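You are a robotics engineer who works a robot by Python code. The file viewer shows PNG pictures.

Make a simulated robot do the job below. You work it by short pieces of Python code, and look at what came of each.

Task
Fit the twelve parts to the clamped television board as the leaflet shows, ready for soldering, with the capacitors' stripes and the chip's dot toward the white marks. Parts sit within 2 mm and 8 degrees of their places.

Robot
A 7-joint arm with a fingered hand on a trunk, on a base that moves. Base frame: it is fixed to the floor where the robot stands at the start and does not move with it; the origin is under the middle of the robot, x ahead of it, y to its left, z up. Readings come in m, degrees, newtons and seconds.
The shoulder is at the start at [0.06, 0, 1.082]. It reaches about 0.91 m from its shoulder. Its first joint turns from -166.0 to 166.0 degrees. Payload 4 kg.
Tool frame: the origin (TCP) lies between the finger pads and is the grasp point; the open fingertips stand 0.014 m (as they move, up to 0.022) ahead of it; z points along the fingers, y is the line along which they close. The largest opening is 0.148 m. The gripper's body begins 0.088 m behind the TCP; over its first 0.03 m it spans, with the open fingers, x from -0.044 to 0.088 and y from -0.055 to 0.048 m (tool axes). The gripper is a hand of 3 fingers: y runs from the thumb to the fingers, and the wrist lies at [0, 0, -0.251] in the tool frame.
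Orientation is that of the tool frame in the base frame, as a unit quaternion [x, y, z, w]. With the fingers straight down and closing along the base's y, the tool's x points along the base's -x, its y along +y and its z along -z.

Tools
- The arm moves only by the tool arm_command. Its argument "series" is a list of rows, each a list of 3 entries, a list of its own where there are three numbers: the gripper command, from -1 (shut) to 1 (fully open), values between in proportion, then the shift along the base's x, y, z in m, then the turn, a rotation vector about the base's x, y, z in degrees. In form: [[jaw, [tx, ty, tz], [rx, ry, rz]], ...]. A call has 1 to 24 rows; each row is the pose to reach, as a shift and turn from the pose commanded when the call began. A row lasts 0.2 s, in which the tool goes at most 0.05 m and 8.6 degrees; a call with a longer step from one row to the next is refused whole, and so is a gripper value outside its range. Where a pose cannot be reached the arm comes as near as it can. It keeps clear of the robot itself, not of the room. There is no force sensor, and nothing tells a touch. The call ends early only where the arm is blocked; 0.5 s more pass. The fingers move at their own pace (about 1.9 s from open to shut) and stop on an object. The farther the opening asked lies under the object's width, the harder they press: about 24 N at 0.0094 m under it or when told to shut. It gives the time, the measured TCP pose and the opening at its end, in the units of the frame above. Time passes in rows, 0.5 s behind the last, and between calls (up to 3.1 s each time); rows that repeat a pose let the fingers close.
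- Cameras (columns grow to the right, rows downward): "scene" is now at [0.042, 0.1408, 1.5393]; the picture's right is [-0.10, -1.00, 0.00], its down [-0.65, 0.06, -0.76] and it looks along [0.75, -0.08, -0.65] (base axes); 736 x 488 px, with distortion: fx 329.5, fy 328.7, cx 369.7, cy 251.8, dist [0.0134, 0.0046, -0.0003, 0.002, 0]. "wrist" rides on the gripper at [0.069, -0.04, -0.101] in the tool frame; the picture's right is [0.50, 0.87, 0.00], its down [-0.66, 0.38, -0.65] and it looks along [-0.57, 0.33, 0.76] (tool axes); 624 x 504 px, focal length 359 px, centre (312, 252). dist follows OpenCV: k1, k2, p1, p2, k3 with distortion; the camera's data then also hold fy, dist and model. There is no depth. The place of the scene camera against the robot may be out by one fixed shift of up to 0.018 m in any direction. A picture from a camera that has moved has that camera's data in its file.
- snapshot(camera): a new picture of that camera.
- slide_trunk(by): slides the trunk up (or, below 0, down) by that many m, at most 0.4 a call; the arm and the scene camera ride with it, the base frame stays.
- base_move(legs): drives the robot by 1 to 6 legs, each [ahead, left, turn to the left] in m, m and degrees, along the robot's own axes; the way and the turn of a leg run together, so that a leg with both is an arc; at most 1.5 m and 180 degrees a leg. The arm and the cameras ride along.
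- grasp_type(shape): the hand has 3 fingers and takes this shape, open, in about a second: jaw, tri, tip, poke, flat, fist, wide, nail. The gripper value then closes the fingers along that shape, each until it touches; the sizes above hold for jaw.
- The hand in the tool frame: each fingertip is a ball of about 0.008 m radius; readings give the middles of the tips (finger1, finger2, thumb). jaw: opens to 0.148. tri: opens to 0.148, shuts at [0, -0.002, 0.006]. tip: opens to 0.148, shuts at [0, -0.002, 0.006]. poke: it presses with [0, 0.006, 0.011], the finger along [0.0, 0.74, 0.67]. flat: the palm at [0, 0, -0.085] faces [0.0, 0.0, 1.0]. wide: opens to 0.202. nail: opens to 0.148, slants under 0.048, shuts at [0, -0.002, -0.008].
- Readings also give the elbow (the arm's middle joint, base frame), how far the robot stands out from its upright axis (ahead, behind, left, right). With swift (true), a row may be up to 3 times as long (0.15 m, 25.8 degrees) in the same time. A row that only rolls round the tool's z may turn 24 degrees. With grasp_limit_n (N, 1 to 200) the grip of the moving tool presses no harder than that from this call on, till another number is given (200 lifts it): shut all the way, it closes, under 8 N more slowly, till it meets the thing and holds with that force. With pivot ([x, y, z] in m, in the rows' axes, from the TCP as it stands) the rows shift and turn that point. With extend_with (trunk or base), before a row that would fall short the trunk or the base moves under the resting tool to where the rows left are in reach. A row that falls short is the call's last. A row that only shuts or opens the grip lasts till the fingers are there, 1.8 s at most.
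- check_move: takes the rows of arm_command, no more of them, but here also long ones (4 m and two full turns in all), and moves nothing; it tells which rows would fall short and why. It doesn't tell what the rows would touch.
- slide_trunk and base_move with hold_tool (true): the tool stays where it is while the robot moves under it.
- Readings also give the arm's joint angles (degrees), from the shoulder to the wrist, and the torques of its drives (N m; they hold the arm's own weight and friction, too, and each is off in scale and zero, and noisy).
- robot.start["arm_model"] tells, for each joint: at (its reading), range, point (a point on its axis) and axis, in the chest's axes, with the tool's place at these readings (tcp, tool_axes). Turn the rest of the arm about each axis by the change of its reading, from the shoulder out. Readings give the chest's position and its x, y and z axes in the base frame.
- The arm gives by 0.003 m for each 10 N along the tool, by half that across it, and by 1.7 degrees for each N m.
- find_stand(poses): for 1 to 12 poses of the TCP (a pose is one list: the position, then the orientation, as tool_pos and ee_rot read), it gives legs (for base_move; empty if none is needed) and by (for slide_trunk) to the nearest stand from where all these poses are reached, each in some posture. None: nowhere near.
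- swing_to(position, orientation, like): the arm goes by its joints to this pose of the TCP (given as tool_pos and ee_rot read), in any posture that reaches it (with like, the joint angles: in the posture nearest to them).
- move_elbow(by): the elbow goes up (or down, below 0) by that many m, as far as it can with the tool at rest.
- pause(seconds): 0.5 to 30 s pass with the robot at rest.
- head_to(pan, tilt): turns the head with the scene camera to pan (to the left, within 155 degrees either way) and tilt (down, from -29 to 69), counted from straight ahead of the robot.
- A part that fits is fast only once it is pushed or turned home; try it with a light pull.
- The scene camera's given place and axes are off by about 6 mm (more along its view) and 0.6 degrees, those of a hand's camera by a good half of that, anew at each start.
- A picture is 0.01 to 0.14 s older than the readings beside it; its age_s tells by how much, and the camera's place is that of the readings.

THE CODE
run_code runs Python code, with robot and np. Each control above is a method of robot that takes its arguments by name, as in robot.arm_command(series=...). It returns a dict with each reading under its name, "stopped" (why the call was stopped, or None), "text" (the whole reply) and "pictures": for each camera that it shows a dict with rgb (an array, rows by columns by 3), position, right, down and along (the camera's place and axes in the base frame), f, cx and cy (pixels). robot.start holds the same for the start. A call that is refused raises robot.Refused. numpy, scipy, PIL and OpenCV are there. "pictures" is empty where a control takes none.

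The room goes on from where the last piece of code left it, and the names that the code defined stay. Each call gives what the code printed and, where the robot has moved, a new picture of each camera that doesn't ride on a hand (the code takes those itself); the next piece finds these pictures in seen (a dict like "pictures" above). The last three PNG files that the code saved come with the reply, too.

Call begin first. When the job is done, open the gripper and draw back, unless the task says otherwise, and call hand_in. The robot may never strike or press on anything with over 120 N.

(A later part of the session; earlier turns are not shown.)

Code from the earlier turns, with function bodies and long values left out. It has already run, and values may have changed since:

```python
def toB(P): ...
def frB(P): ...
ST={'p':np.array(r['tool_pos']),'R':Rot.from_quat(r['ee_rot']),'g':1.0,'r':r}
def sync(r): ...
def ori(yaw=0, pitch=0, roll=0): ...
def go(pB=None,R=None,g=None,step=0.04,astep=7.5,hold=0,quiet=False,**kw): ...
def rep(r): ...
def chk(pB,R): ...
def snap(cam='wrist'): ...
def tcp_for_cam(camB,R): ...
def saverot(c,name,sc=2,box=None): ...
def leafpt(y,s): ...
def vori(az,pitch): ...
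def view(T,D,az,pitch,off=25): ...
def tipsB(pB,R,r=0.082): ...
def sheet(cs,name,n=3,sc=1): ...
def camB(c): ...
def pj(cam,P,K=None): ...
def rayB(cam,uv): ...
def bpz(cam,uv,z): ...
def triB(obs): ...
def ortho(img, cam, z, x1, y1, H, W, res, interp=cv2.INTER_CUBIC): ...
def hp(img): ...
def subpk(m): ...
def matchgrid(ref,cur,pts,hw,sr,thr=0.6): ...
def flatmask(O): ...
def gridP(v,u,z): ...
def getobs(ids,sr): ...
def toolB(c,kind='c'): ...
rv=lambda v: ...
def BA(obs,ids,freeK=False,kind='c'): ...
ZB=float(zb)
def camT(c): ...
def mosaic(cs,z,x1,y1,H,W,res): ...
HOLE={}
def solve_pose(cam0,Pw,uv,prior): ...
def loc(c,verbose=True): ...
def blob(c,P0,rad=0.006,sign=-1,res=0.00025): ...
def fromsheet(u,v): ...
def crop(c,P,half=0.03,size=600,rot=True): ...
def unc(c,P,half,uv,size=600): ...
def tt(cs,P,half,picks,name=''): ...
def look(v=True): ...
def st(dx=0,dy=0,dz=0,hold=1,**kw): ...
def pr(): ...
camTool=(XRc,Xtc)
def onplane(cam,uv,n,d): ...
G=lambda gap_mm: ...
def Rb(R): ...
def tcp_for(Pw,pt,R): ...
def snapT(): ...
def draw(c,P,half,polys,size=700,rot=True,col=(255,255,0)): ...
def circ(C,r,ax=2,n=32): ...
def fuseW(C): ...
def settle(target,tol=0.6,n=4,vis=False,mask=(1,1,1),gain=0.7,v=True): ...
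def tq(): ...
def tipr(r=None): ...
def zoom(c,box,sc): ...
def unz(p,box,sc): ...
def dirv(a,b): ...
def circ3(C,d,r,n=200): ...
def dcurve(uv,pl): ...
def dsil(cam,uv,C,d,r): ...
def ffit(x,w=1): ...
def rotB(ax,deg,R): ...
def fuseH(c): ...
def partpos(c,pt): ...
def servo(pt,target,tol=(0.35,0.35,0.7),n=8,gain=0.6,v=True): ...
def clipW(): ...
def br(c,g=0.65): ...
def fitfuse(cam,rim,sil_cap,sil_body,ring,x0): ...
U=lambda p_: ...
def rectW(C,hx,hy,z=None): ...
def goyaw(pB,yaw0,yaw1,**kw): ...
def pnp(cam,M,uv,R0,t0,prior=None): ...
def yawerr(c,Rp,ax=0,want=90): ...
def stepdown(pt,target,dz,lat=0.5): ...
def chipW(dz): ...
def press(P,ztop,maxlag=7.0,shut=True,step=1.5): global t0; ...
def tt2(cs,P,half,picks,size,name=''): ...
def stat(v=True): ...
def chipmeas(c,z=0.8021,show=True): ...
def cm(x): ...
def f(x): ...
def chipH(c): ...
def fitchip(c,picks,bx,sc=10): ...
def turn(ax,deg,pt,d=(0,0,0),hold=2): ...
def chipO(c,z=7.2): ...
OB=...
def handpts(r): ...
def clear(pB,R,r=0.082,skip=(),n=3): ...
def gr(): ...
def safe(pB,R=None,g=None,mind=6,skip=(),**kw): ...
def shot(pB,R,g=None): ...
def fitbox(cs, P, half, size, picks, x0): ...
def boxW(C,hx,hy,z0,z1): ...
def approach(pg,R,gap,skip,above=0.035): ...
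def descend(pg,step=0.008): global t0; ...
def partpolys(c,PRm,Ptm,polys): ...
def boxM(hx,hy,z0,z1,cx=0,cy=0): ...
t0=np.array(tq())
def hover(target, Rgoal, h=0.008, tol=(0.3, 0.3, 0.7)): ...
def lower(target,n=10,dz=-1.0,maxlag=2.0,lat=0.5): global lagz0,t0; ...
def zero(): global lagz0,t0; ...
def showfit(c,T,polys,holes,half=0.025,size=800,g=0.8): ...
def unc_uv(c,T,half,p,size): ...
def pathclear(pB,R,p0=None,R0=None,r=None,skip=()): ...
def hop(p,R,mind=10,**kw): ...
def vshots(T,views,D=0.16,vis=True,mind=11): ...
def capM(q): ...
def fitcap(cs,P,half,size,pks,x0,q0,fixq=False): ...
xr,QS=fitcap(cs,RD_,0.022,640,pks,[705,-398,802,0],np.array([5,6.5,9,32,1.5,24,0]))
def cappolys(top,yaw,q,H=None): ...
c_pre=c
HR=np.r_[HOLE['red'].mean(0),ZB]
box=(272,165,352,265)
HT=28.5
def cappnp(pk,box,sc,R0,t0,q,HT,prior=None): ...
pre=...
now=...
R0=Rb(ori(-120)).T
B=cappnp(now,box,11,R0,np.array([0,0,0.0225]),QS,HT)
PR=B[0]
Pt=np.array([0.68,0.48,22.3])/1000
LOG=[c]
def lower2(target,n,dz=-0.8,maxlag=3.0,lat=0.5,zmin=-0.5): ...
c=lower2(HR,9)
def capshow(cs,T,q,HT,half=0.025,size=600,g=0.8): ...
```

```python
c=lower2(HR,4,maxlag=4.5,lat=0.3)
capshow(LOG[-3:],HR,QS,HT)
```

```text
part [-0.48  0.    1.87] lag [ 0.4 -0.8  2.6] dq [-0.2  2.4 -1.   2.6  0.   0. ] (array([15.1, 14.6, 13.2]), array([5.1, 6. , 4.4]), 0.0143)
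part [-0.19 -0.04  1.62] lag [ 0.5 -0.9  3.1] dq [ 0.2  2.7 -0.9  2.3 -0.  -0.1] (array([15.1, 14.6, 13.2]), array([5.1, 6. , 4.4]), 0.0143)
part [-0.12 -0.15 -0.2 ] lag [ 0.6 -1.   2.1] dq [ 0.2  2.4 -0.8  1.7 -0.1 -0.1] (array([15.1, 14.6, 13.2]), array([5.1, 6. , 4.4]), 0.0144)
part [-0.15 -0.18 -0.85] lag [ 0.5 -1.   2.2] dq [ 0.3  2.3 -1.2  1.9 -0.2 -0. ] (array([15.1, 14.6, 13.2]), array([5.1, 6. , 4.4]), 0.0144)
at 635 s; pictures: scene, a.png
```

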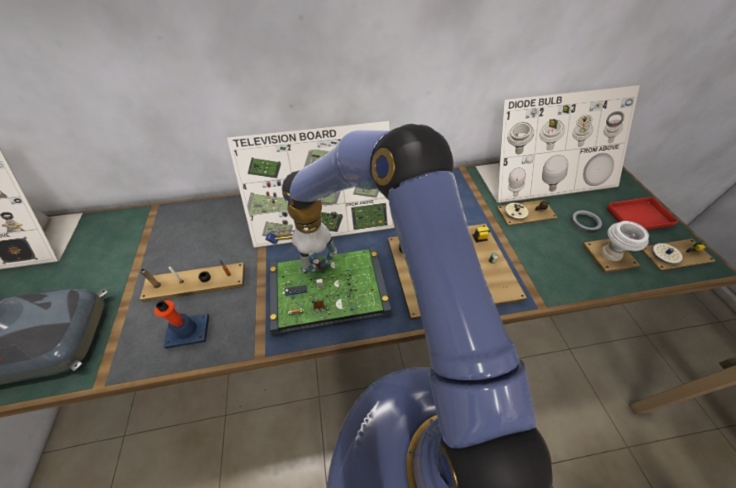

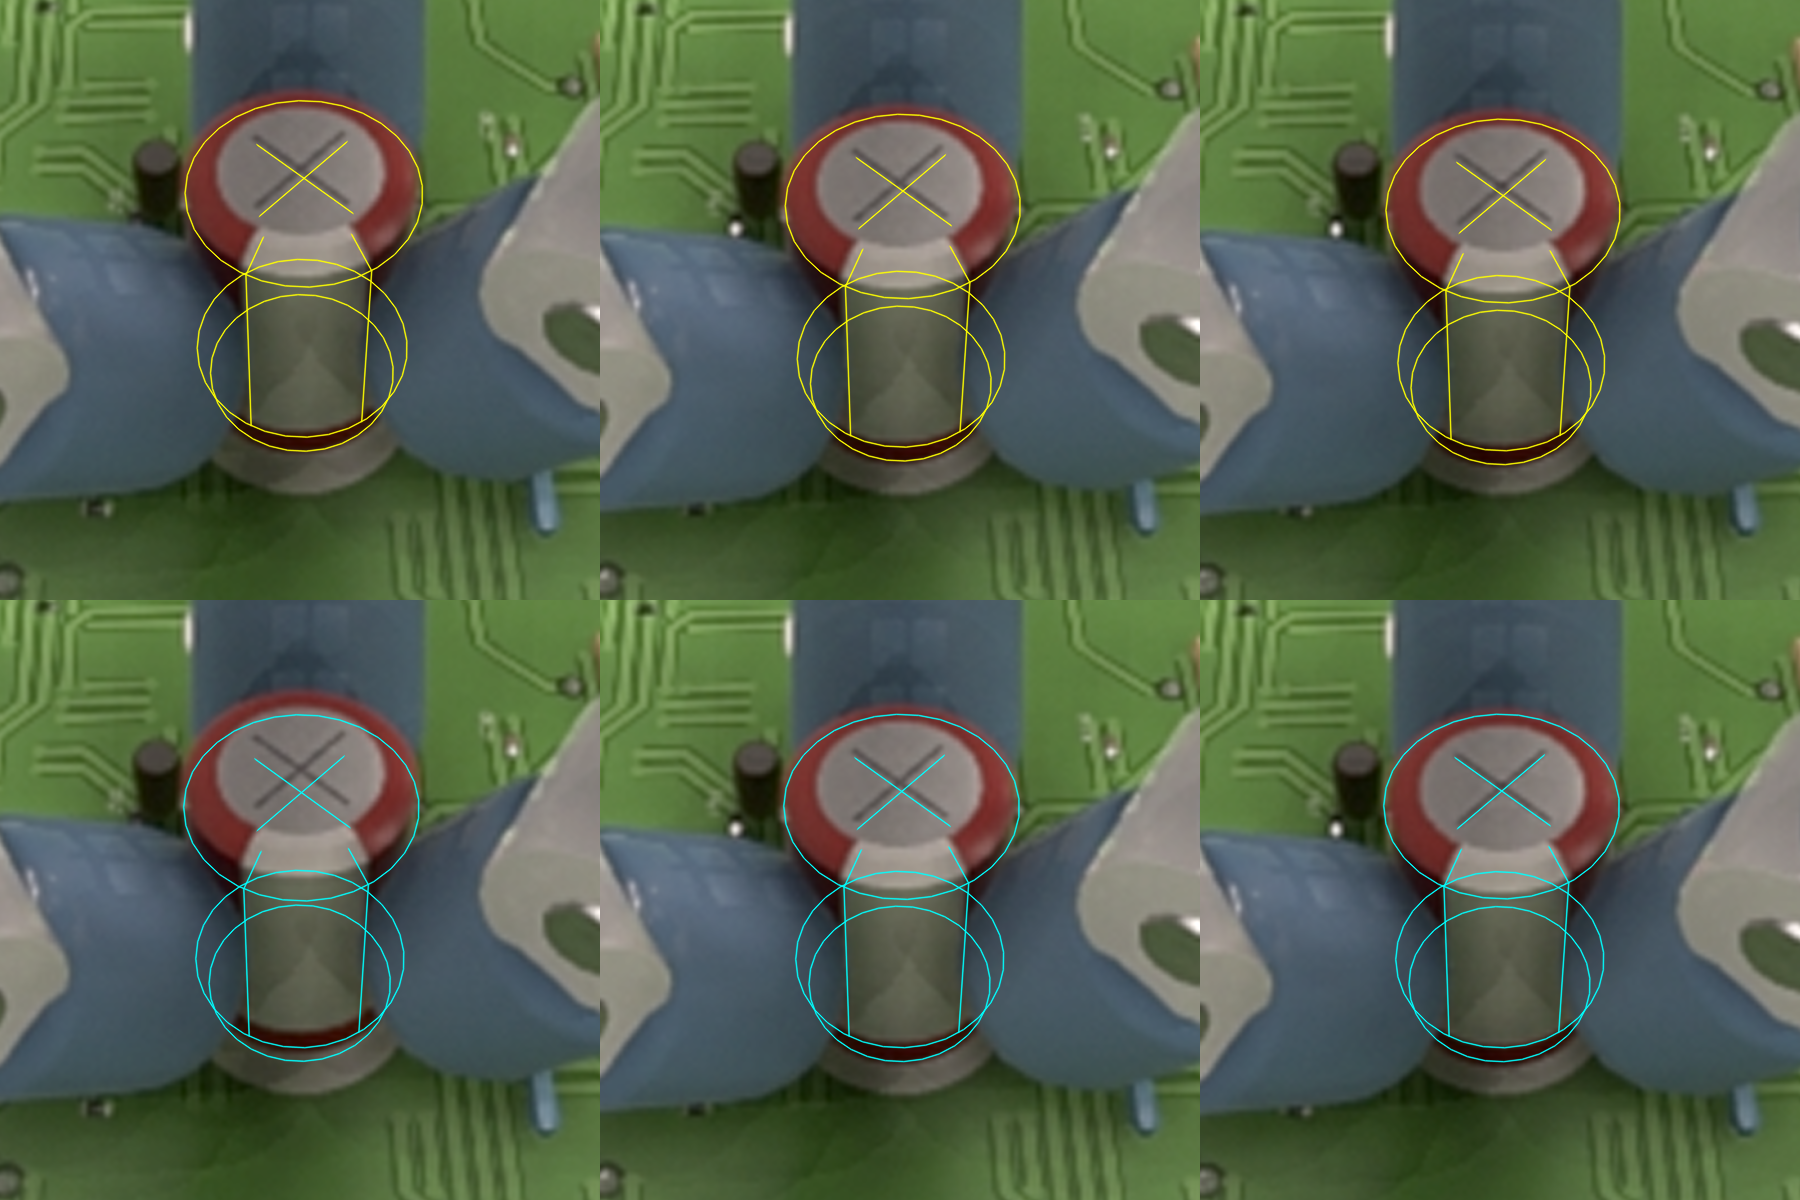

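```python
c=lower2(HR,5,dz=-0.9,maxlag=4.6,lat=0.2,zmin=-3.5)
def release(gap,up=0.035):
    c=look(False);lag=(c['tool'][1]-toB(ST['p']))[2]*1000-lagz0
    st(0,0,max(lag-1.2,0),hold=2)
    go(g=G(gap),hold=5,quiet=True)
    go(toB(ST['p'])+[0,0,up],step=0.01,hold=1,quiet=True)
    return look()
c3=release(27)
OB['red']=(HR[0],HR[1],0.009,0.009,ZB+0.029)
c4=press(HR,ZB+0.029,maxlag=7,step=1.3)
go(toB(ST['p'])+[0,0,0.015],g=G(50),hold=4,quiet=True)
c5=look()
pl=cappolys(HR*1000+[0,0,HT],0,QS,HT-1.5)
sheet([draw(br(k,0.8),HR+[0,0,0.014],0.025,pl,600,col=(0,255,255)) for k in (c,c3,c5)],'a.png',3)
```

```text
part [-0.14 -0.15 -0.99] lag [ 0.5 -1.1  3. ] dq [ 0.3  2.8 -1.3  2.1 -0.2 -0.1] (array([15.1, 14.5, 13.2]), array([5.1, 5.2, 4.4]), 0.0144)
part [-0.12 -0.09 -1.29] lag [ 0.5 -1.   3.6] dq [ 0.3  3.6 -1.7  2.5 -0.2 -0.1] (array([15.1, 14.5, 13.2]), array([5.1, 5.2, 4.4]), 0.0145)
part [-0.12 -0.1  -1.28] lag [ 0.4 -1.   4.5] dq [ 0.4  3.5 -1.6  2.6 -0.2 -0.2] (array([15.1, 14.5, 13.2]), array([5.1, 5.2, 4.4]), 0.0145)
part [ 0.16 -0.11 -1.33] lag [ 0.7 -1.1  5.3] dq [ 0.7  3.5 -1.8  1.7 -0.4 -0.6] (array([15.2, 13.8, 13.2]), array([5. , 4.7, 4.4]), 0.015)
loc n 564 med 0.1 tool [760.72  -1.49 847.38] vs read [-0.54 -0.49 -0.82] vs cmd [ 2.61 -0.79  2.23] [0.27 0.04 0.09]
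servo 1 err [-0.52 -0.38  0.82] ok True tq [0.58, -13.32, 3.4, -5.25, 0.0, 0.05, -0.01] gap 0.0
tipz 820.86 xy [-0.9  0.6] lag -0.0 dq2 0.2 True
tipz 820.31 xy [-0.8  0.3] lag 0.7 dq2 0.3 True
tipz 818.95 xy [-0.6  0.1] lag 0.7 dq2 0.2 True
tipz 818.23 xy [-0.4  0.2] lag 1.3 dq2 0.5 True
tipz 818.02 xy [-1.   0.1] lag 2.3 dq2 1.8 True
tipz 817.77 xy [-0.9 -0.1] lag 3.4 dq2 3.5 True
tipz 817.72 xy [-0.8 -0.1] lag 4.6 dq2 4.9 True
tipz 817.63 xy [-1.1 -0.1] lag 5.8 dq2 6.5 True
tipz 817.58 xy [-0.9 -0.2] lag 7.1 dq2 7.4 True
loc n 707 med 0.1 tool [758.54  -2.55 859.93] vs read [ 0.5  -1.2   0.03] vs cmd [ 0.68 -1.8   1.06] [0.25 0.12 0.12]
at 652 s; pictures: scene, a.png
```

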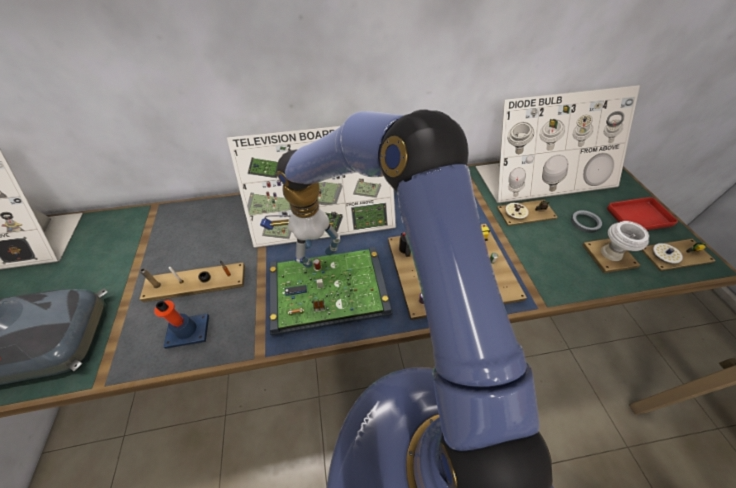

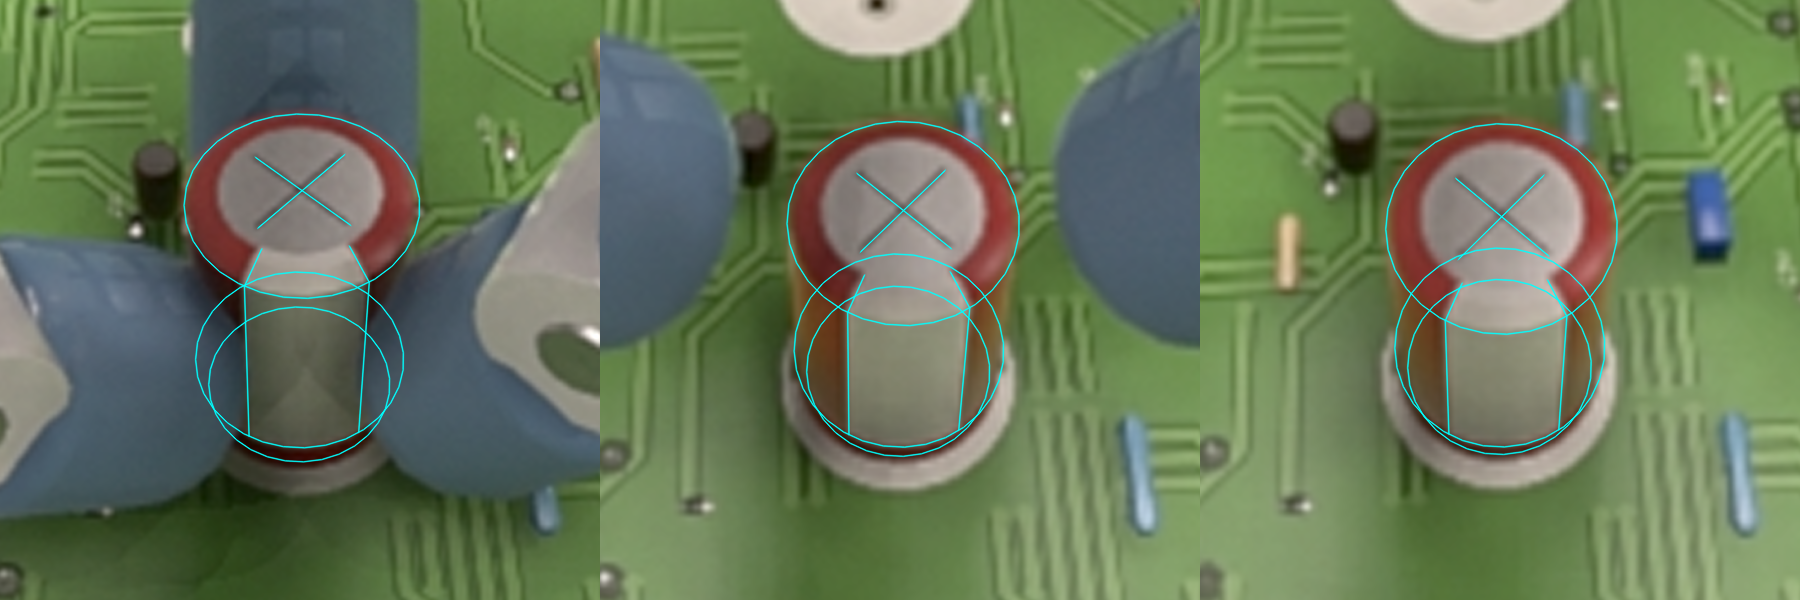

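```python
go(toB(ST['p'])+[0,0,0.035],step=0.02,quiet=True)
safe(np.array([0.66,-0.15,0.9]),ori(-60),G(60),quiet=True)
safe(np.array([0.62,-0.25,0.89]),ori(-20),quiet=True)
PU=np.array([0.6202,-0.2502,0.789])
print(chk(PU+[0,0,0.008],ori(30)));print(chk(PU+[0,0,0.008],ori(60)))
cs=vshots(PU,[(0,15),(60,15)],D=0.15,vis=False)
sheet([crop(br(c,0.7),PU,0.022,640)[0] for c in cs],'a.png',2)
print(ST['r']['text'])
```

```text
every row is in reach
fingertips at the last pose, as now bent (base frame): [[0.633, 0.048, 0.791], [0.668, 0.103, 0.791], [0.698, 0.045, 0.791]]
every row is in reach
fingertips at the last pose, as now bent (base frame): [[0.646, 0.033, 0.791], [0.649, 0.099, 0.791], [0.704, 0.064, 0.791]]
t: 660.6
tool_pos: [0.6661, 0.0713, 0.8266]
ee_rot: [-0.479, 0.868, 0.113, 0.068]
finger_gap: 0.0594
shape: jaw
fingertips: [[0.033, 0.0189, 0.0061], [-0.0334, 0.0191, 0.0062], [0.0003, -0.0377, 0.0056]]
joint angles: [71.3, 52.2, 62.7, 128.3, -60.8, 34.6, -87.1]
joint torques: [0.39, -9.17, 5.5, -2.16, -0.04, -0.38, 0.05]
elbow: [0.5366, -0.2098, 1.2745]
joints allow a turn about the tool's z of: [360.0, -90.0]
trunk travel left (down, up): [-0.517, 0.073]
robot x, y, heading: [0.2628, -0.0696, 27.7]
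stands out: [0.467, 0.353, 0.325, 0.333]
chest position: [0.262, -0.0731, 1.0821]
chest axes: [[0.8849, 0.4659, 0.0], [-0.4659, 0.8849, -0.0001], [0.0, 0.0001, 1.0]]
head pan, tilt: [-10.1, 52.1]
at 661 s; pictures: scene, a.png
```

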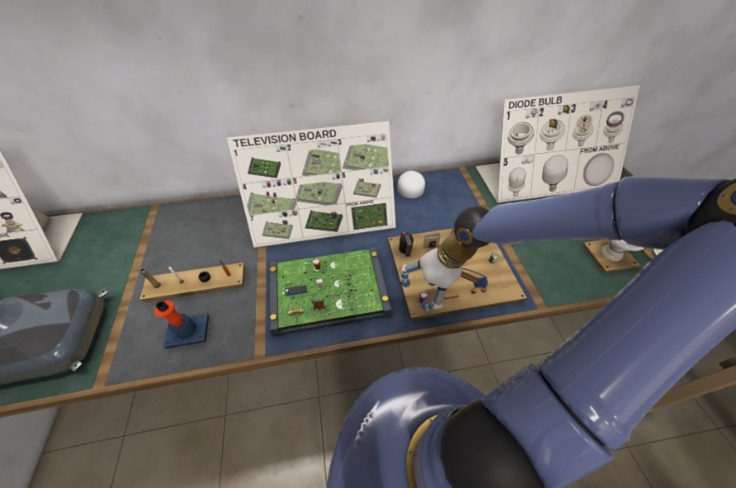

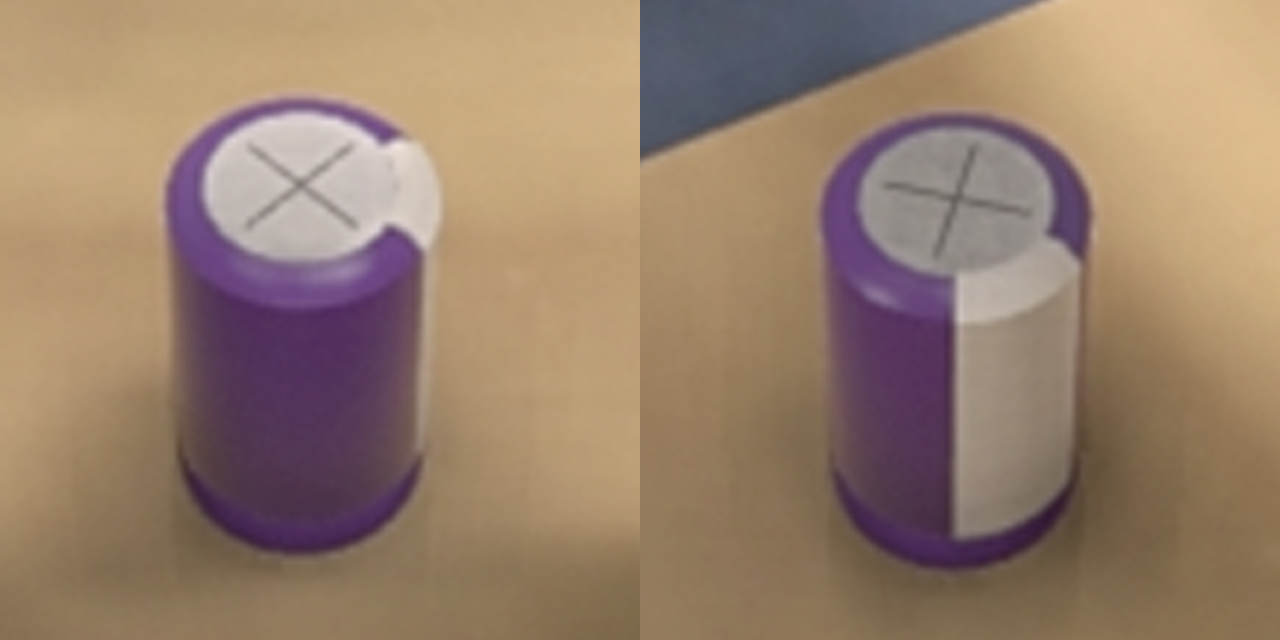

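```python
pks=[{'c':(301,184),45:(357,227),135:(353,145),225:(248,145),315:(246,228),'im':(386,225),'ip':(382,146),'sm':(422,251),'bm':(417,448)},
{'c':(316,198),45:(297,256),135:(391,214),225:(334,145),315:(243,185),'im':(316,276),'ip':(408,236),'sm':(316,323),'sp':(441,267),'bm':(314,539),'bp':(433,481)}]
xp,q_=fitcap(cs,PU,0.022,640,pks,[620,-250,803,180],QS)
xp,_=fitcap(cs,PU,0.022,640,pks,[620,-250,803,180],QS,True)
def capgrab(x,yaw,name,gap=30,dz=-0.0065,q=QS,H=27):
    R=ori(yaw);pg=x[:3]/1000+[0,0,dz];T=x[:3]/1000-[0,0,0.014]
    hop(pg+[0,0,0.065],R)
    c=approach(pg,R,gap,skip=(name,))
    a0=draw(br(c,0.7),T,0.03,cappolys(x[:3],x[3],q,H),700)
    c=descend(pg)
    print(c['tool'][1]*1000,toB(ST['p'])*1000,tipr())
    sheet([a0,draw(br(c,0.7),T,0.03,cappolys(x[:3],x[3],q,H),700)],'a.png',2)
    return c
c_pre=capgrab(xp,60,'purpleT')
```

```text
top [ 620.98 -249.66  800.81] yaw 180.0 q [ 5.03  6.54  9.29 30.04  1.08 22.62 -0.07] off [-1.3 -0.8  0.6  1.3  0.8 -0.6] res 1.16
top [ 620.67 -249.88  801.26] yaw 180.5 q [ 4.94  6.38  9.08 30.56  1.35 22.9  -0.11] off [-1.2 -0.9  0.6  1.2  0.9 -0.6] res 1.5
clear [(4.8, 'tray'), (16.3, 'table'), (30.2, 'ridge')]
settle 2 [ 0.37 -1.22 -0.86] cmd-target [0.62 0.04 0.37]
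settle 3 [-0.24  0.    0.34] cmd-target [-0.55  0.8   0.34]
dq [ 0.  -0.4 -0.   0.5 -0.1 -0.1  0. ]
[ 620.4346 -249.8804  795.1   ] [ 620.1234 -249.0787  795.1054] (array([22.5, 23.9, 22.4]), array([4.7, 6.5, 5.5]), 0.0296)
at 669 s; pictures: scene, a.png
```

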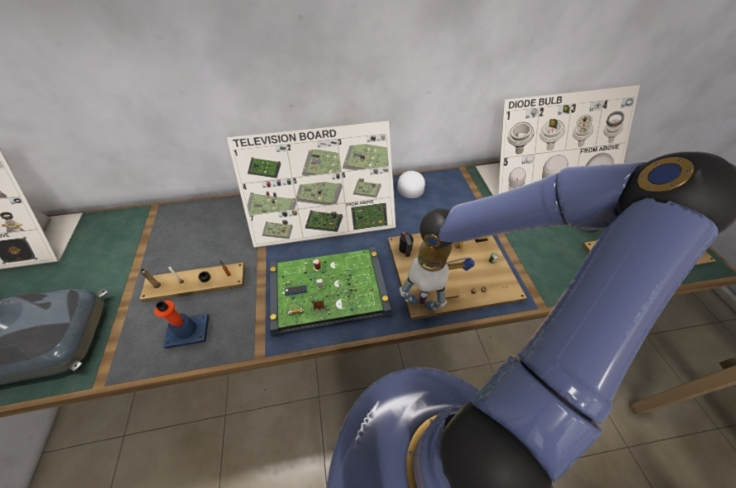

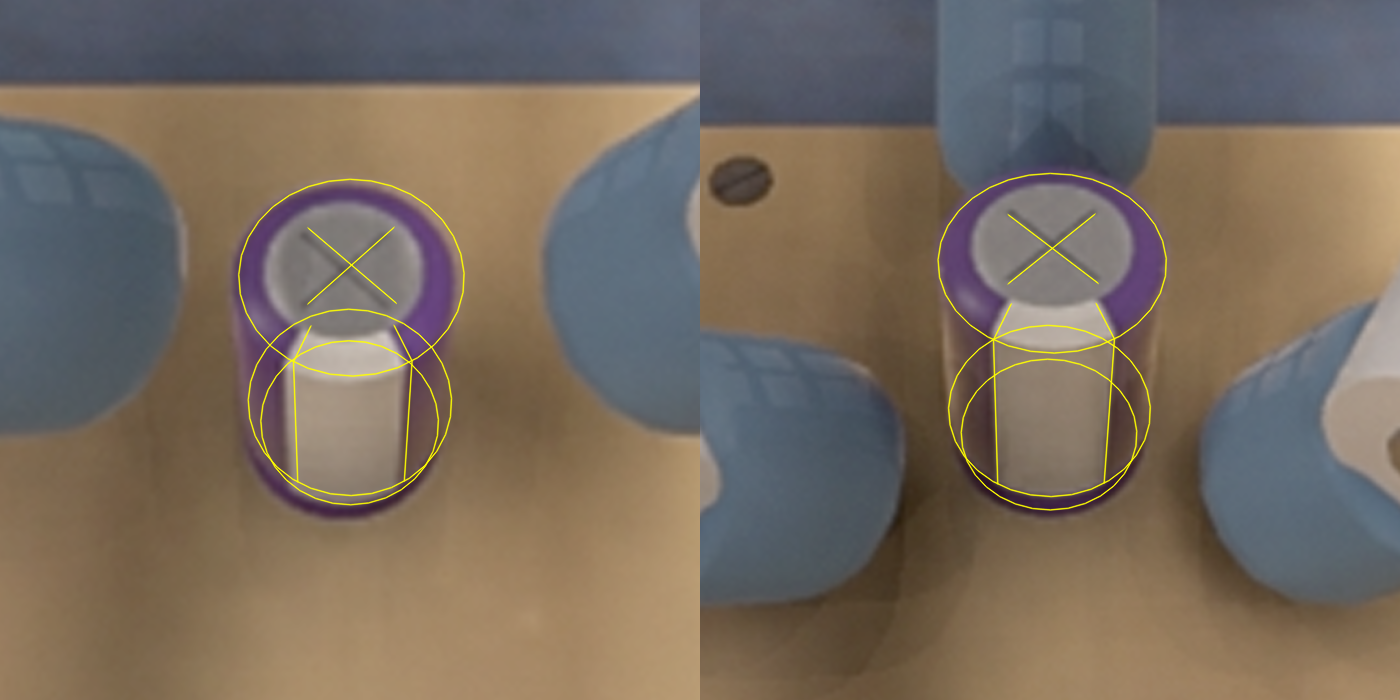

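```python
st(0,-0.5,1.5,hold=2);c_pre=snapT()
def closelift(gap,lim=10,up=0.012):
    go(g=G(gap),hold=10,quiet=True,grasp_limit_n=lim)
    c1=snapT();print(tipr(),(np.array(tq())-t0).round(1),c1['tool'][1]*1000)
    go(toB(ST['p'])+[0,0,up],step=0.003,hold=1,quiet=True)
    c2=snapT();print(tipr(),(np.array(tq())-t0).round(1))
    return c1,c2
c1,c2=closelift(7)
box=(267,160,357,270)
sheet([zoom(br(k,0.7),box,7) for k in (c_pre,c1,c2)],'a.png',3)
```

```text
(array([13.9, 15.2, 14.3]), array([3.9, 4.9, 4.8]), 0.0145) [ 0.2 -0.7  0.   0.7  0.   0.  -0. ] [ 619.7901 -250.8975  796.1   ]
(array([13.9, 15.2, 14.3]), array([3.9, 4.9, 4.8]), 0.0145) [-0.1 -0.2  0.1  0.1  0.   0.  -0. ]
at 674 s; pictures: scene, a.png
```

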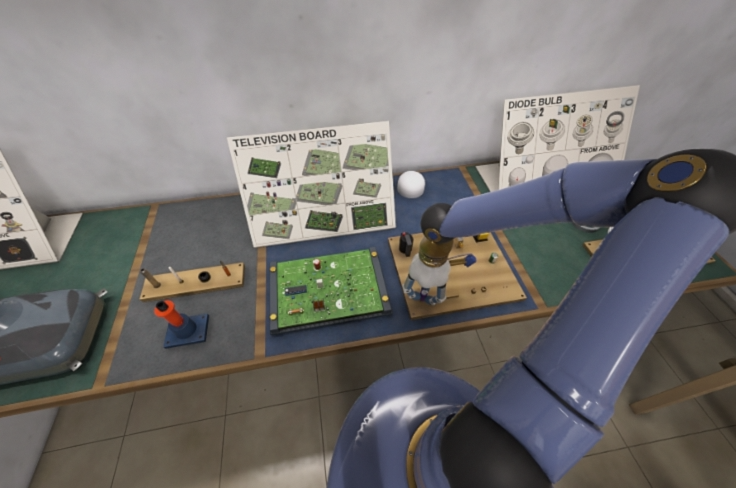

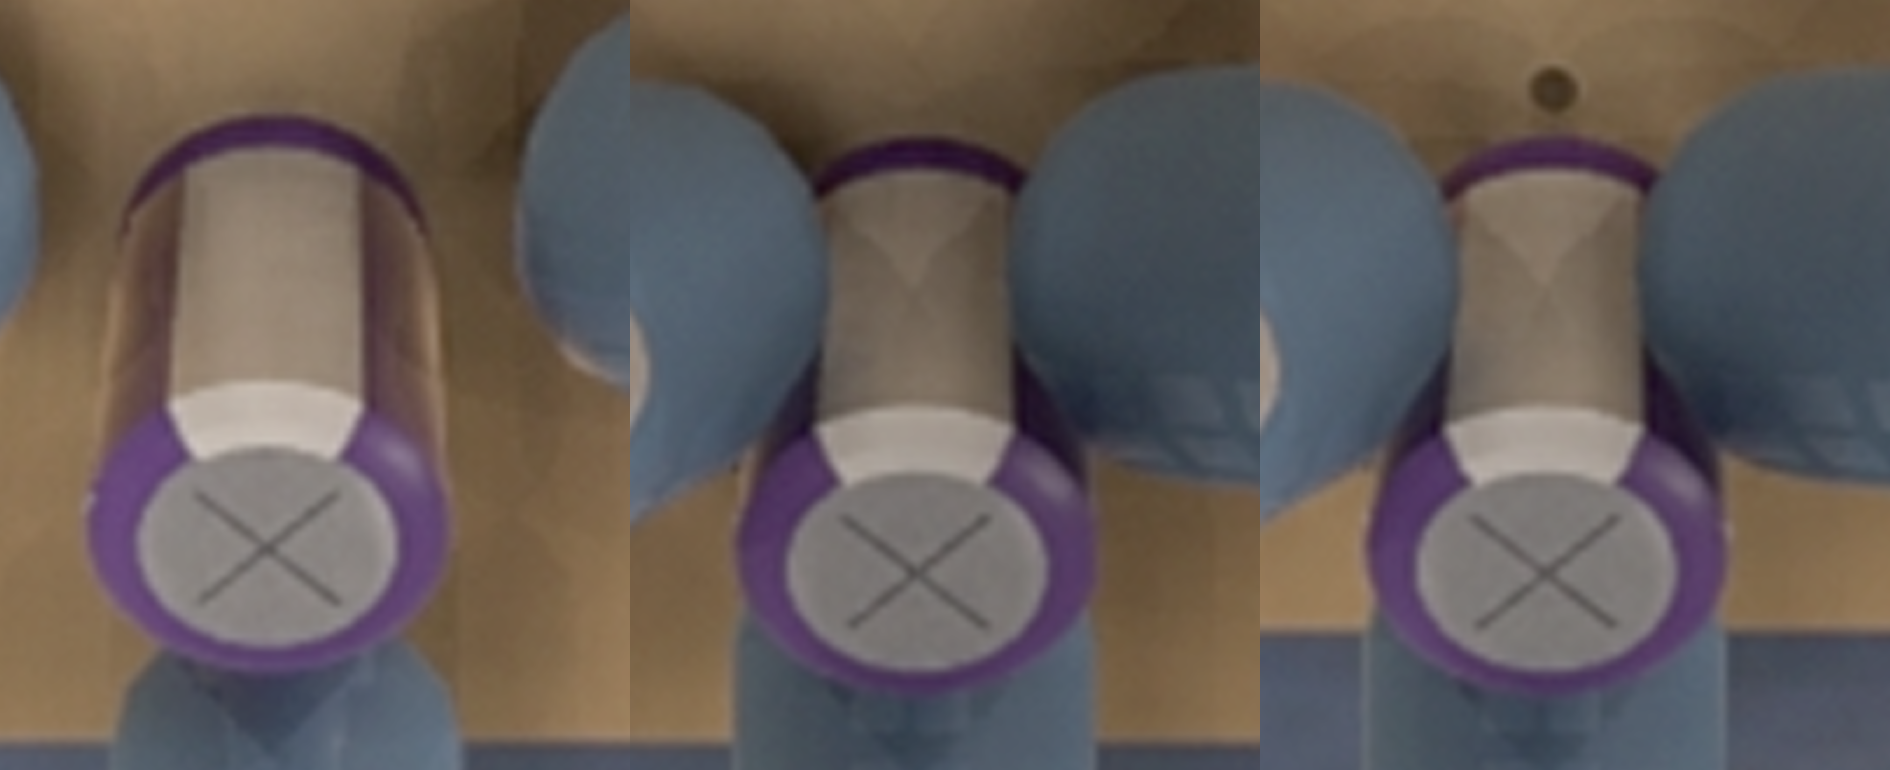

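```python
del OB['purpleT']
HP=np.r_[HOLE['purple'].mean(0),ZB]
go(toB(ST['p'])+[0,0,0.085],step=0.015,quiet=True)
safe(np.array([0.65,-0.18,0.895]),ori(-30),quiet=True,step=0.03)
safe(HP+[-0.03,0,0.105],ori(-120),quiet=True,step=0.03)
safe(HP+[0,0,0.10],quiet=True,step=0.03)
safe(HP+[0,0,0.045],quiet=True,step=0.015,hold=2)
c=look();print(tipr())
print(clear(HP+[0,0,0.020],ori(-120),0.0215,n=5))
box=(272,165,352,265)
sheet([zoom(br(c_pre,0.7),box,11),zoom(br(c,0.8),box,11)],'a.png',2)
```

```text
loc n 506 med 0.09 tool [761.26 -46.   836.15] vs read [-0.27  0.05  0.05] vs cmd [1.82 0.27 0.79] [ 0.08 -0.    0.08]
(array([14.4, 14.5, 13.9]), array([5.6, 4.6, 5.4]), 0.0141)
[(2.0, 'c0'), (4.5, 'board'), (16.9, 'red'), (20.4, 'box'), (30.6, 'c2')]
at 683 s; pictures: scene, a.png
```

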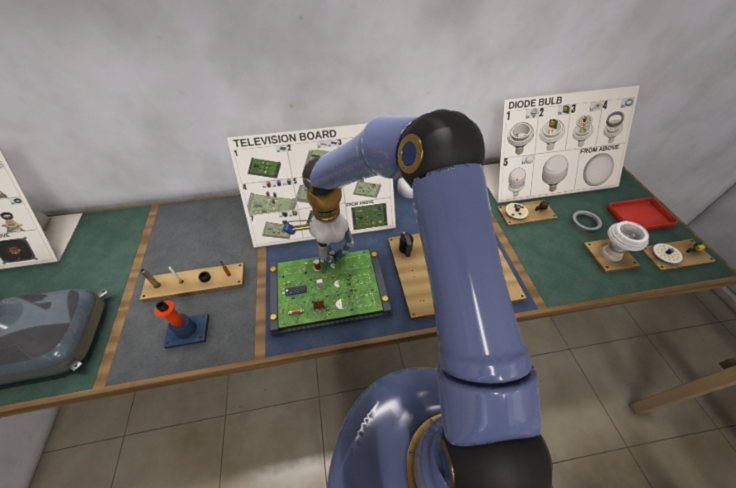

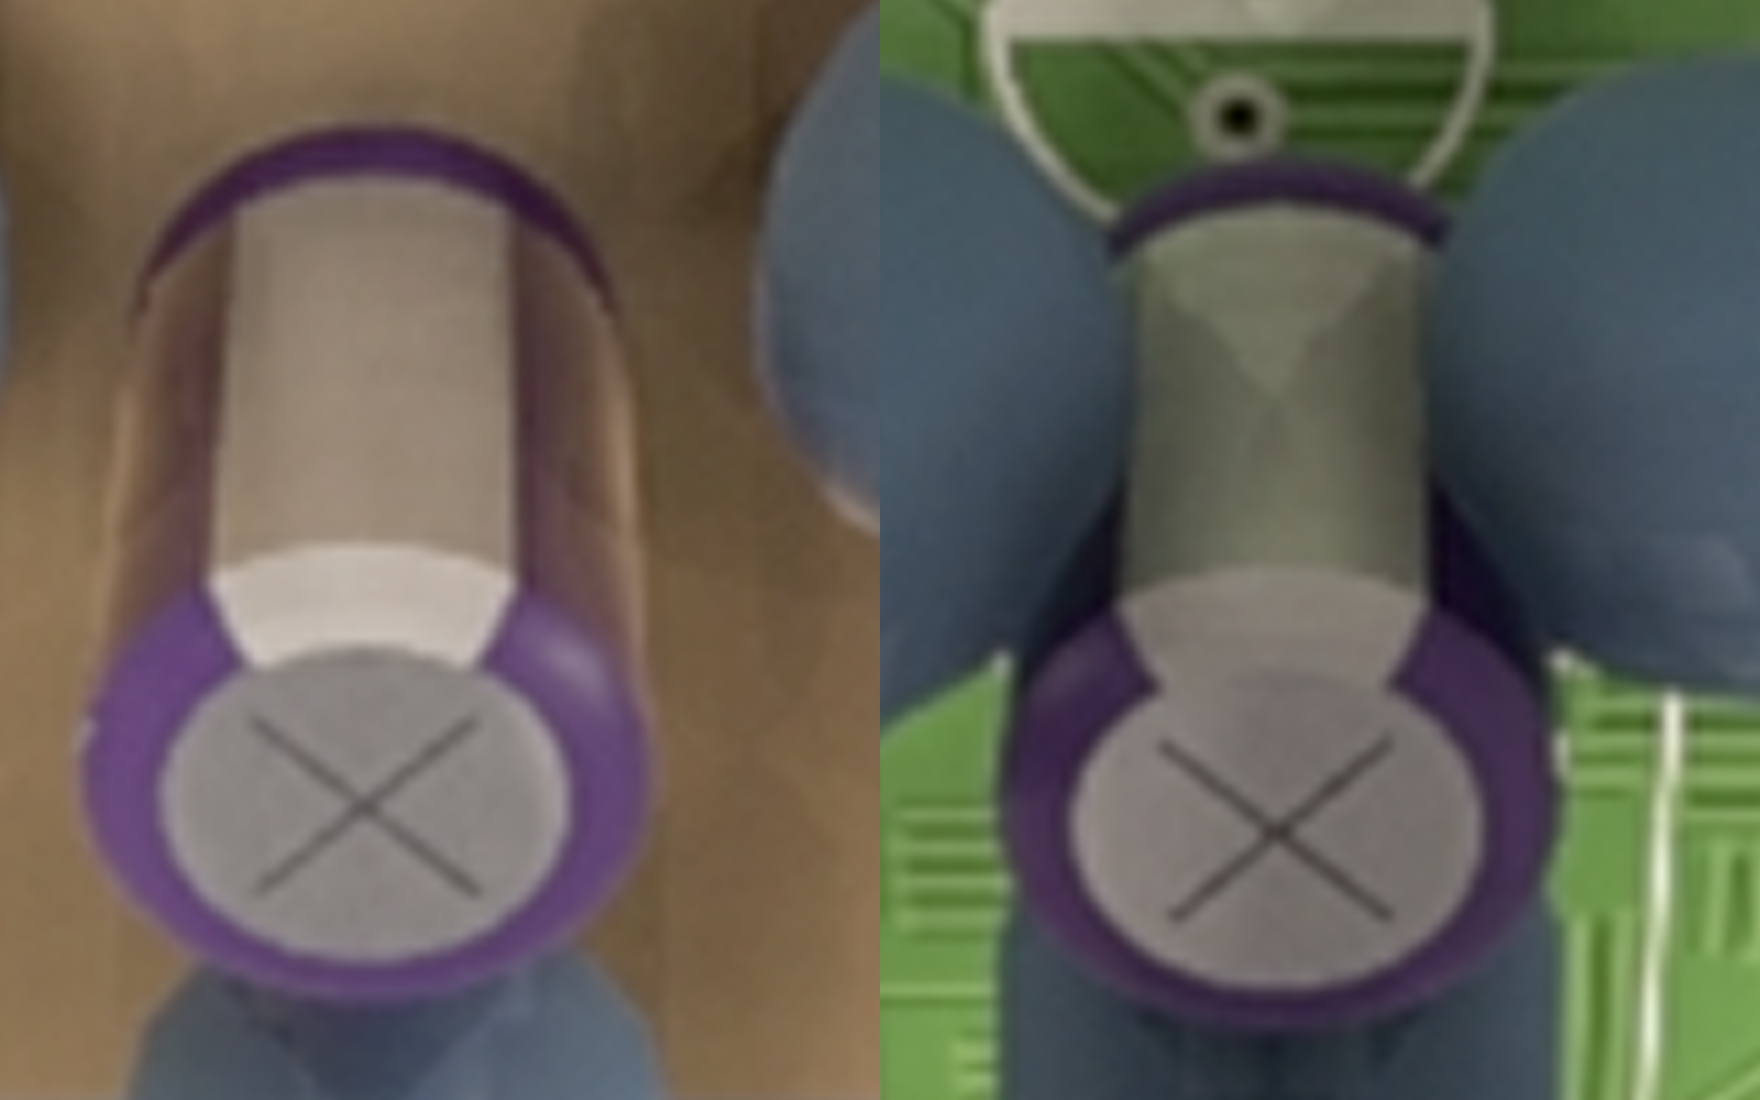

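```python
now={'c':(397,831),45:(513,739),135:(279,741),225:(290,921),315:(512,919),'im':(507,688),'ip':(281,690),'sm':(550,603),'sp':(238,604),'bm':(539,238),'bp':(262,244)}
B=cappnp(now,box,11,R0,np.array([0,0,0.0225]),QS,HT)
ft=np.array(ST['r']['fingertips'])*1000;print(ft.mean(0))
los=B[1]-camTool[1];los/=los[2]
PR=B[0];Pt=B[1]+los*0.0005;print(Pt*1000)
c=hover(HP,np.eye(3),h=0.0075,tol=(.25,.25,.7));zero()
LOG=[c]
c=lower2(HP,14,maxlag=3.8,zmin=-0.5)
capshow([LOG[0],LOG[-3],LOG[-1]],HP,QS,HT)
```

```text
pos [ 0.12  0.37 21.14] rot [-0.6 -1.2 -0.7] res 0.55 sd [0.3 0.3 0.4] [0.28 0.18 0.51]
[-0.1     0.8667  5.2   ]
[-0.1576  0.5234 21.6434]
rot fix [ 1.26 -0.03 -0.8 ]
servo 4 err [ 0.07 -0.04 -0.31] ok True tq [0.41, -12.89, 3.35, -5.08, 0.01, 0.04, 0.06] gap 0.0146
rot left [ 0.02 -0.17 -0.04]
lag0 0.98
part [ 0.02 -0.75  6.03] lag [ 0.8 -1.6  0.6] dq [ 0.6 -0.1 -0.1  0.5 -0.  -0.1] (array([14. , 15.6, 14.1]), array([4.8, 5.7, 4.9]), 0.0146)
part [-0.03 -0.85  5.98] lag [ 0.8 -2.   1.4] dq [ 0.3 -0.1 -0.1  0.3 -0.1  0. ] (array([14. , 15.6, 14.1]), array([4.8, 5.7, 4.9]), 0.0146)
part [-0.48 -0.06  4.79] lag [ 0.3 -1.7  1. ] dq [ 0.1  0.3 -0.2  1.3  0.1  0.2] (array([14. , 15.6, 14.1]), array([4.8, 5.7, 4.9]), 0.0147)
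part [-0.2   0.65  4.22] lag [ 0.3 -1.   1.2] dq [-0.3  0.6  0.3  0.9  0.2 -0.2] (array([14. , 15.6, 14.1]), array([4.8, 5.7, 4.9]), 0.0148)
part [-0.16  0.65  3.94] lag [ 0.3 -0.6  1.7] dq [-0.2  1.3 -0.   0.8  0.1 -0.2] (array([14. , 15.6, 13. ]), array([4.8, 5.7, 4.3]), 0.015)
part [-0.06  0.72  3.26] lag [ 0.3 -0.2  1.9] dq [-0.   1.2 -0.2  1.3  0.1 -0.2] (array([14. , 15.6, 13. ]), array([4.8, 5.7, 4.3]), 0.0151)
part [-0.09  0.23  2.84] lag [ 0.2 -0.4  2.2] dq [ 0.7  1.8 -0.8  1.7 -0.1  0. ] (array([14. , 15.6, 13. ]), array([4.8, 5.7, 4.3]), 0.0151)
part [ 0.36 -0.23  2.49] lag [ 0.7 -0.8  2.7] dq [ 0.9  1.7 -1.2  0.8 -0.3 -0. ] (array([14. , 15.6, 13. ]), array([4.8, 5.7, 4.3]), 0.0151)
part [ 0.15 -0.43  1.76] lag [ 0.6 -1.1  2.8] dq [ 0.7  1.7 -1.6  1.7 -0.4  0.1] (array([14. , 15.6, 13. ]), array([4.8, 5.7, 4.3]), 0.0152)
part [ 0.61 -0.11  1.33] lag [ 1.2 -1.   3.1] dq [ 0.4  2.  -1.3  1.  -0.3 -0.3] (array([14. , 15.6, 13. ]), array([4.8, 5.7, 4.3]), 0.0153)
part [0.24 0.05 1.01] lag [ 1.1 -0.9  3.6] dq [-0.   2.6 -1.2  1.5 -0.2 -0.2] (array([14. , 15.6, 13. ]), array([4.8, 5.7, 4.3]), 0.0153)
part [0.25 0.06 0.98] lag [ 1.2 -0.8  4.4] dq [ 0.2  2.4 -1.   1.7 -0.2 -0.2] (array([14. , 15.6, 13. ]), array([4.8, 5.7, 4.3]), 0.0153)
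part [ 0.19  0.18 -0.77] lag [ 1.3 -0.7  3.4] dq [ 0.   2.2 -0.8  1.5 -0.1 -0.3] (array([14. , 15.6, 13. ]), array([4.8, 5.7, 4.3]), 0.0153)
at 693 s; pictures: scene, a.png
```

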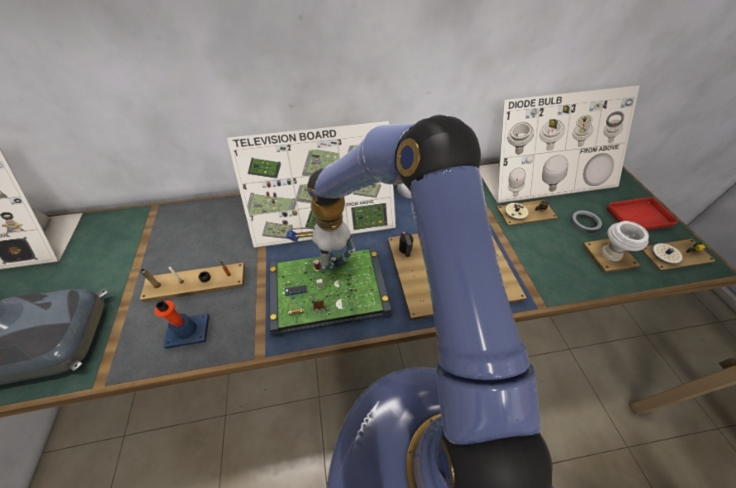

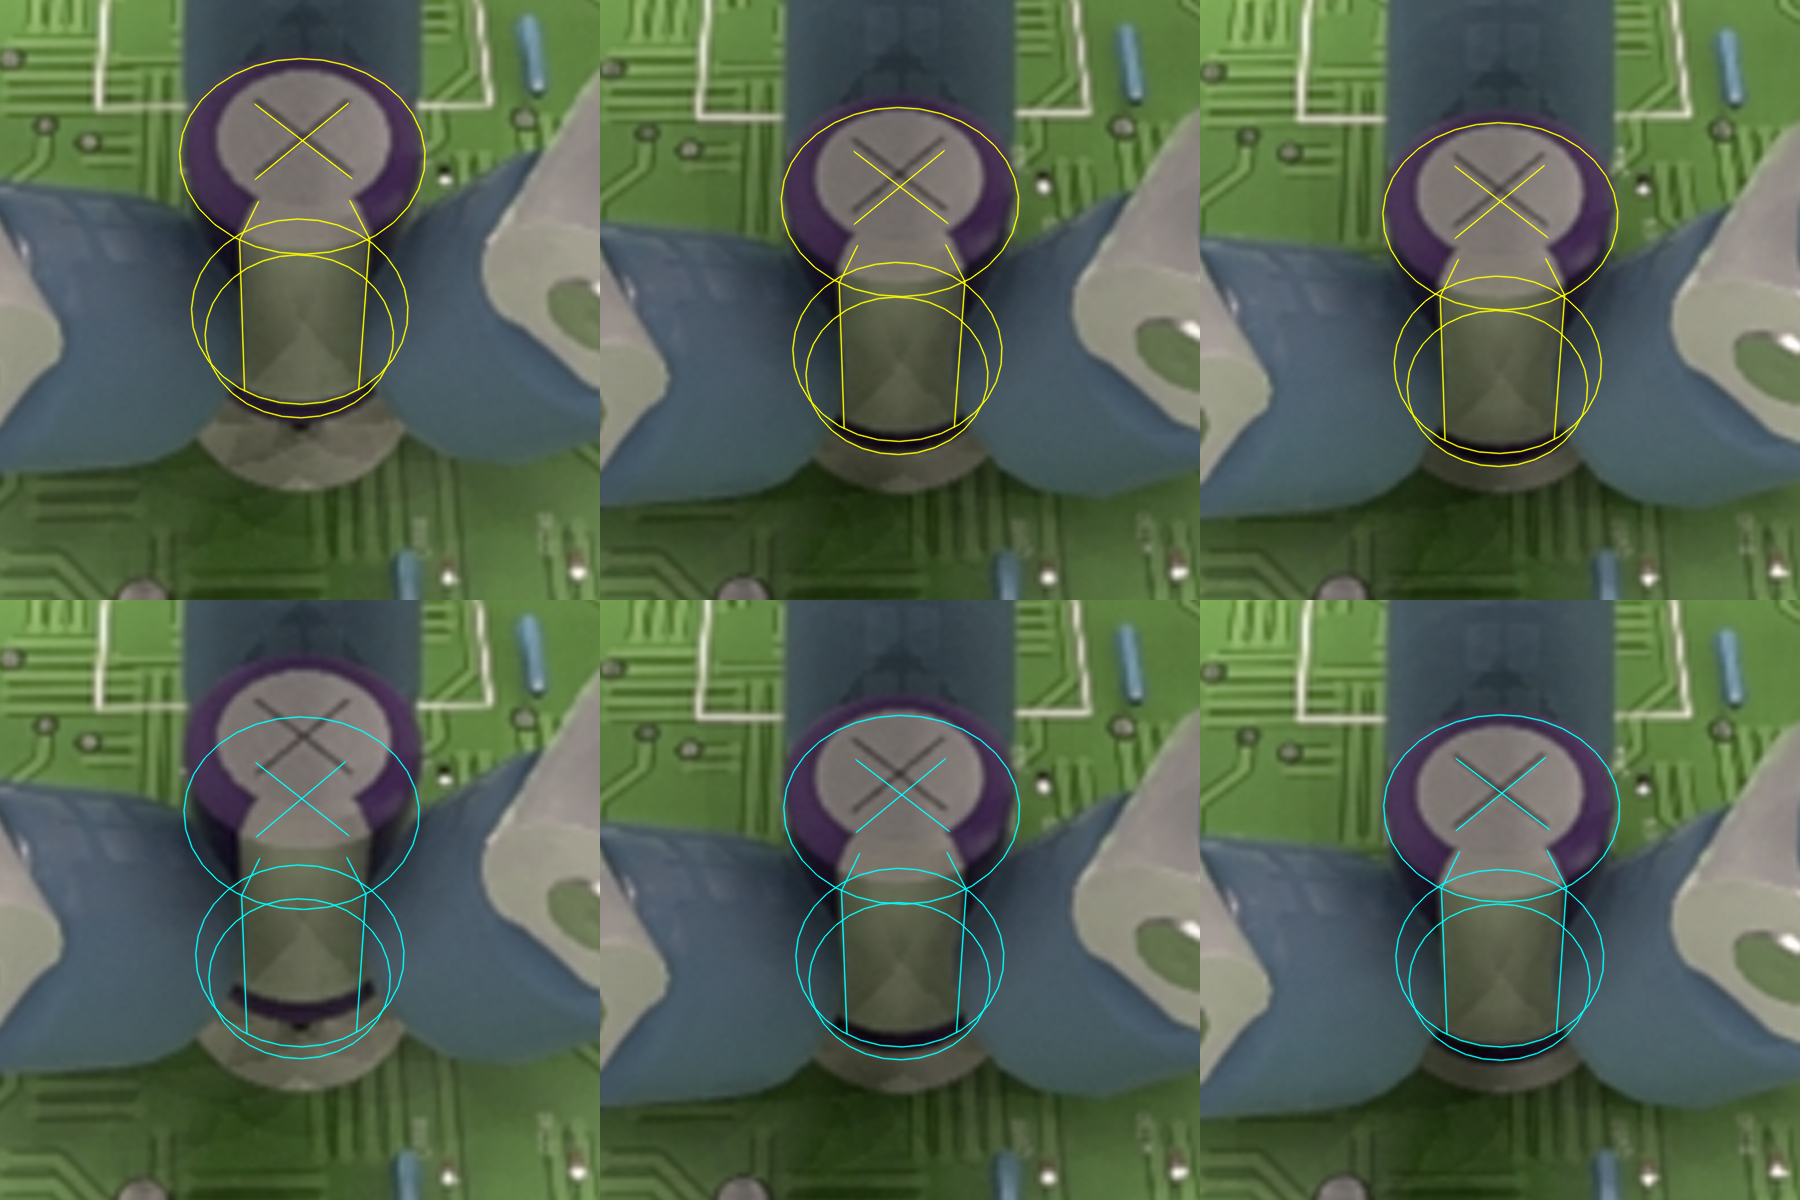

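```python
c=lower2(HP,2,dz=-0.9,maxlag=4.2,lat=0.2,zmin=-2.5)
c3=release(25)
OB['purple']=(HP[0],HP[1],0.009,0.009,ZB+0.029)
c4=press(HP,ZB+0.028,maxlag=6.5,step=1.4)
go(toB(ST['p'])+[0,0,0.015],g=G(50),hold=4,quiet=True)
c5=look()
pl=cappolys(HP*1000+[0,0,HT],0,QS,HT-1.5)
sheet([draw(br(k,0.8),HP+[0,0,0.014],0.025,pl,600,col=(0,255,255)) for k in (c,c3,c5)],'a.png',3)
```

```text
part [ 0.1   0.19 -1.26] lag [ 1.2 -0.6  3.8] dq [ 0.1  2.2 -0.7  1.9  0.  -0.2] (array([14. , 15.6, 13. ]), array([4.8, 5.7, 4.3]), 0.0153)
part [ 0.1   0.2  -1.36] lag [ 1.2 -0.6  4.6] dq [ 0.   2.5 -0.8  2.1  0.  -0.2] (array([14. , 15.6, 13. ]), array([4.8, 5.7, 4.3]), 0.0154)
loc n 518 med 0.09 tool [756.8  -48.28 843.22] vs read [ 0.14 -0.7   0.62] vs cmd [-1.02 -2.66 -0.25] [ 0.1  -0.25  0.04]
servo 1 err [0.16 0.01 0.97] ok True tq [0.47, -13.04, 3.33, -4.72, -0.01, -0.09, 0.03] gap 0.0
tipz 820.45 xy [1.2 1.2] lag 0.5 dq2 -0.2 True
tipz 819.28 xy [1.2 1.2] lag 0.8 dq2 0.1 True
tipz 818.94 xy [1.4 1.4] lag 1.8 dq2 0.3 True
tipz 818.1 xy [1.6 1.1] lag 2.4 dq2 1.5 True
tipz 817.9 xy [1.6 1. ] lag 3.6 dq2 2.0 True
tipz 817.75 xy [1.7 0.9] lag 4.8 dq2 2.9 True
tipz 817.65 xy [1.8 0.9] lag 6.1 dq2 3.5 True
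tipz 817.61 xy [1.6 0.9] lag 7.5 dq2 4.5 True
loc n 639 med 0.09 tool [761.02 -43.46 860.1 ] vs read [ 0.92 -0.29  1.4 ] vs cmd [ 0.9   0.25 -0.11] [ 0.11 -0.19  0.04]
at 708 s; pictures: scene, a.png
```

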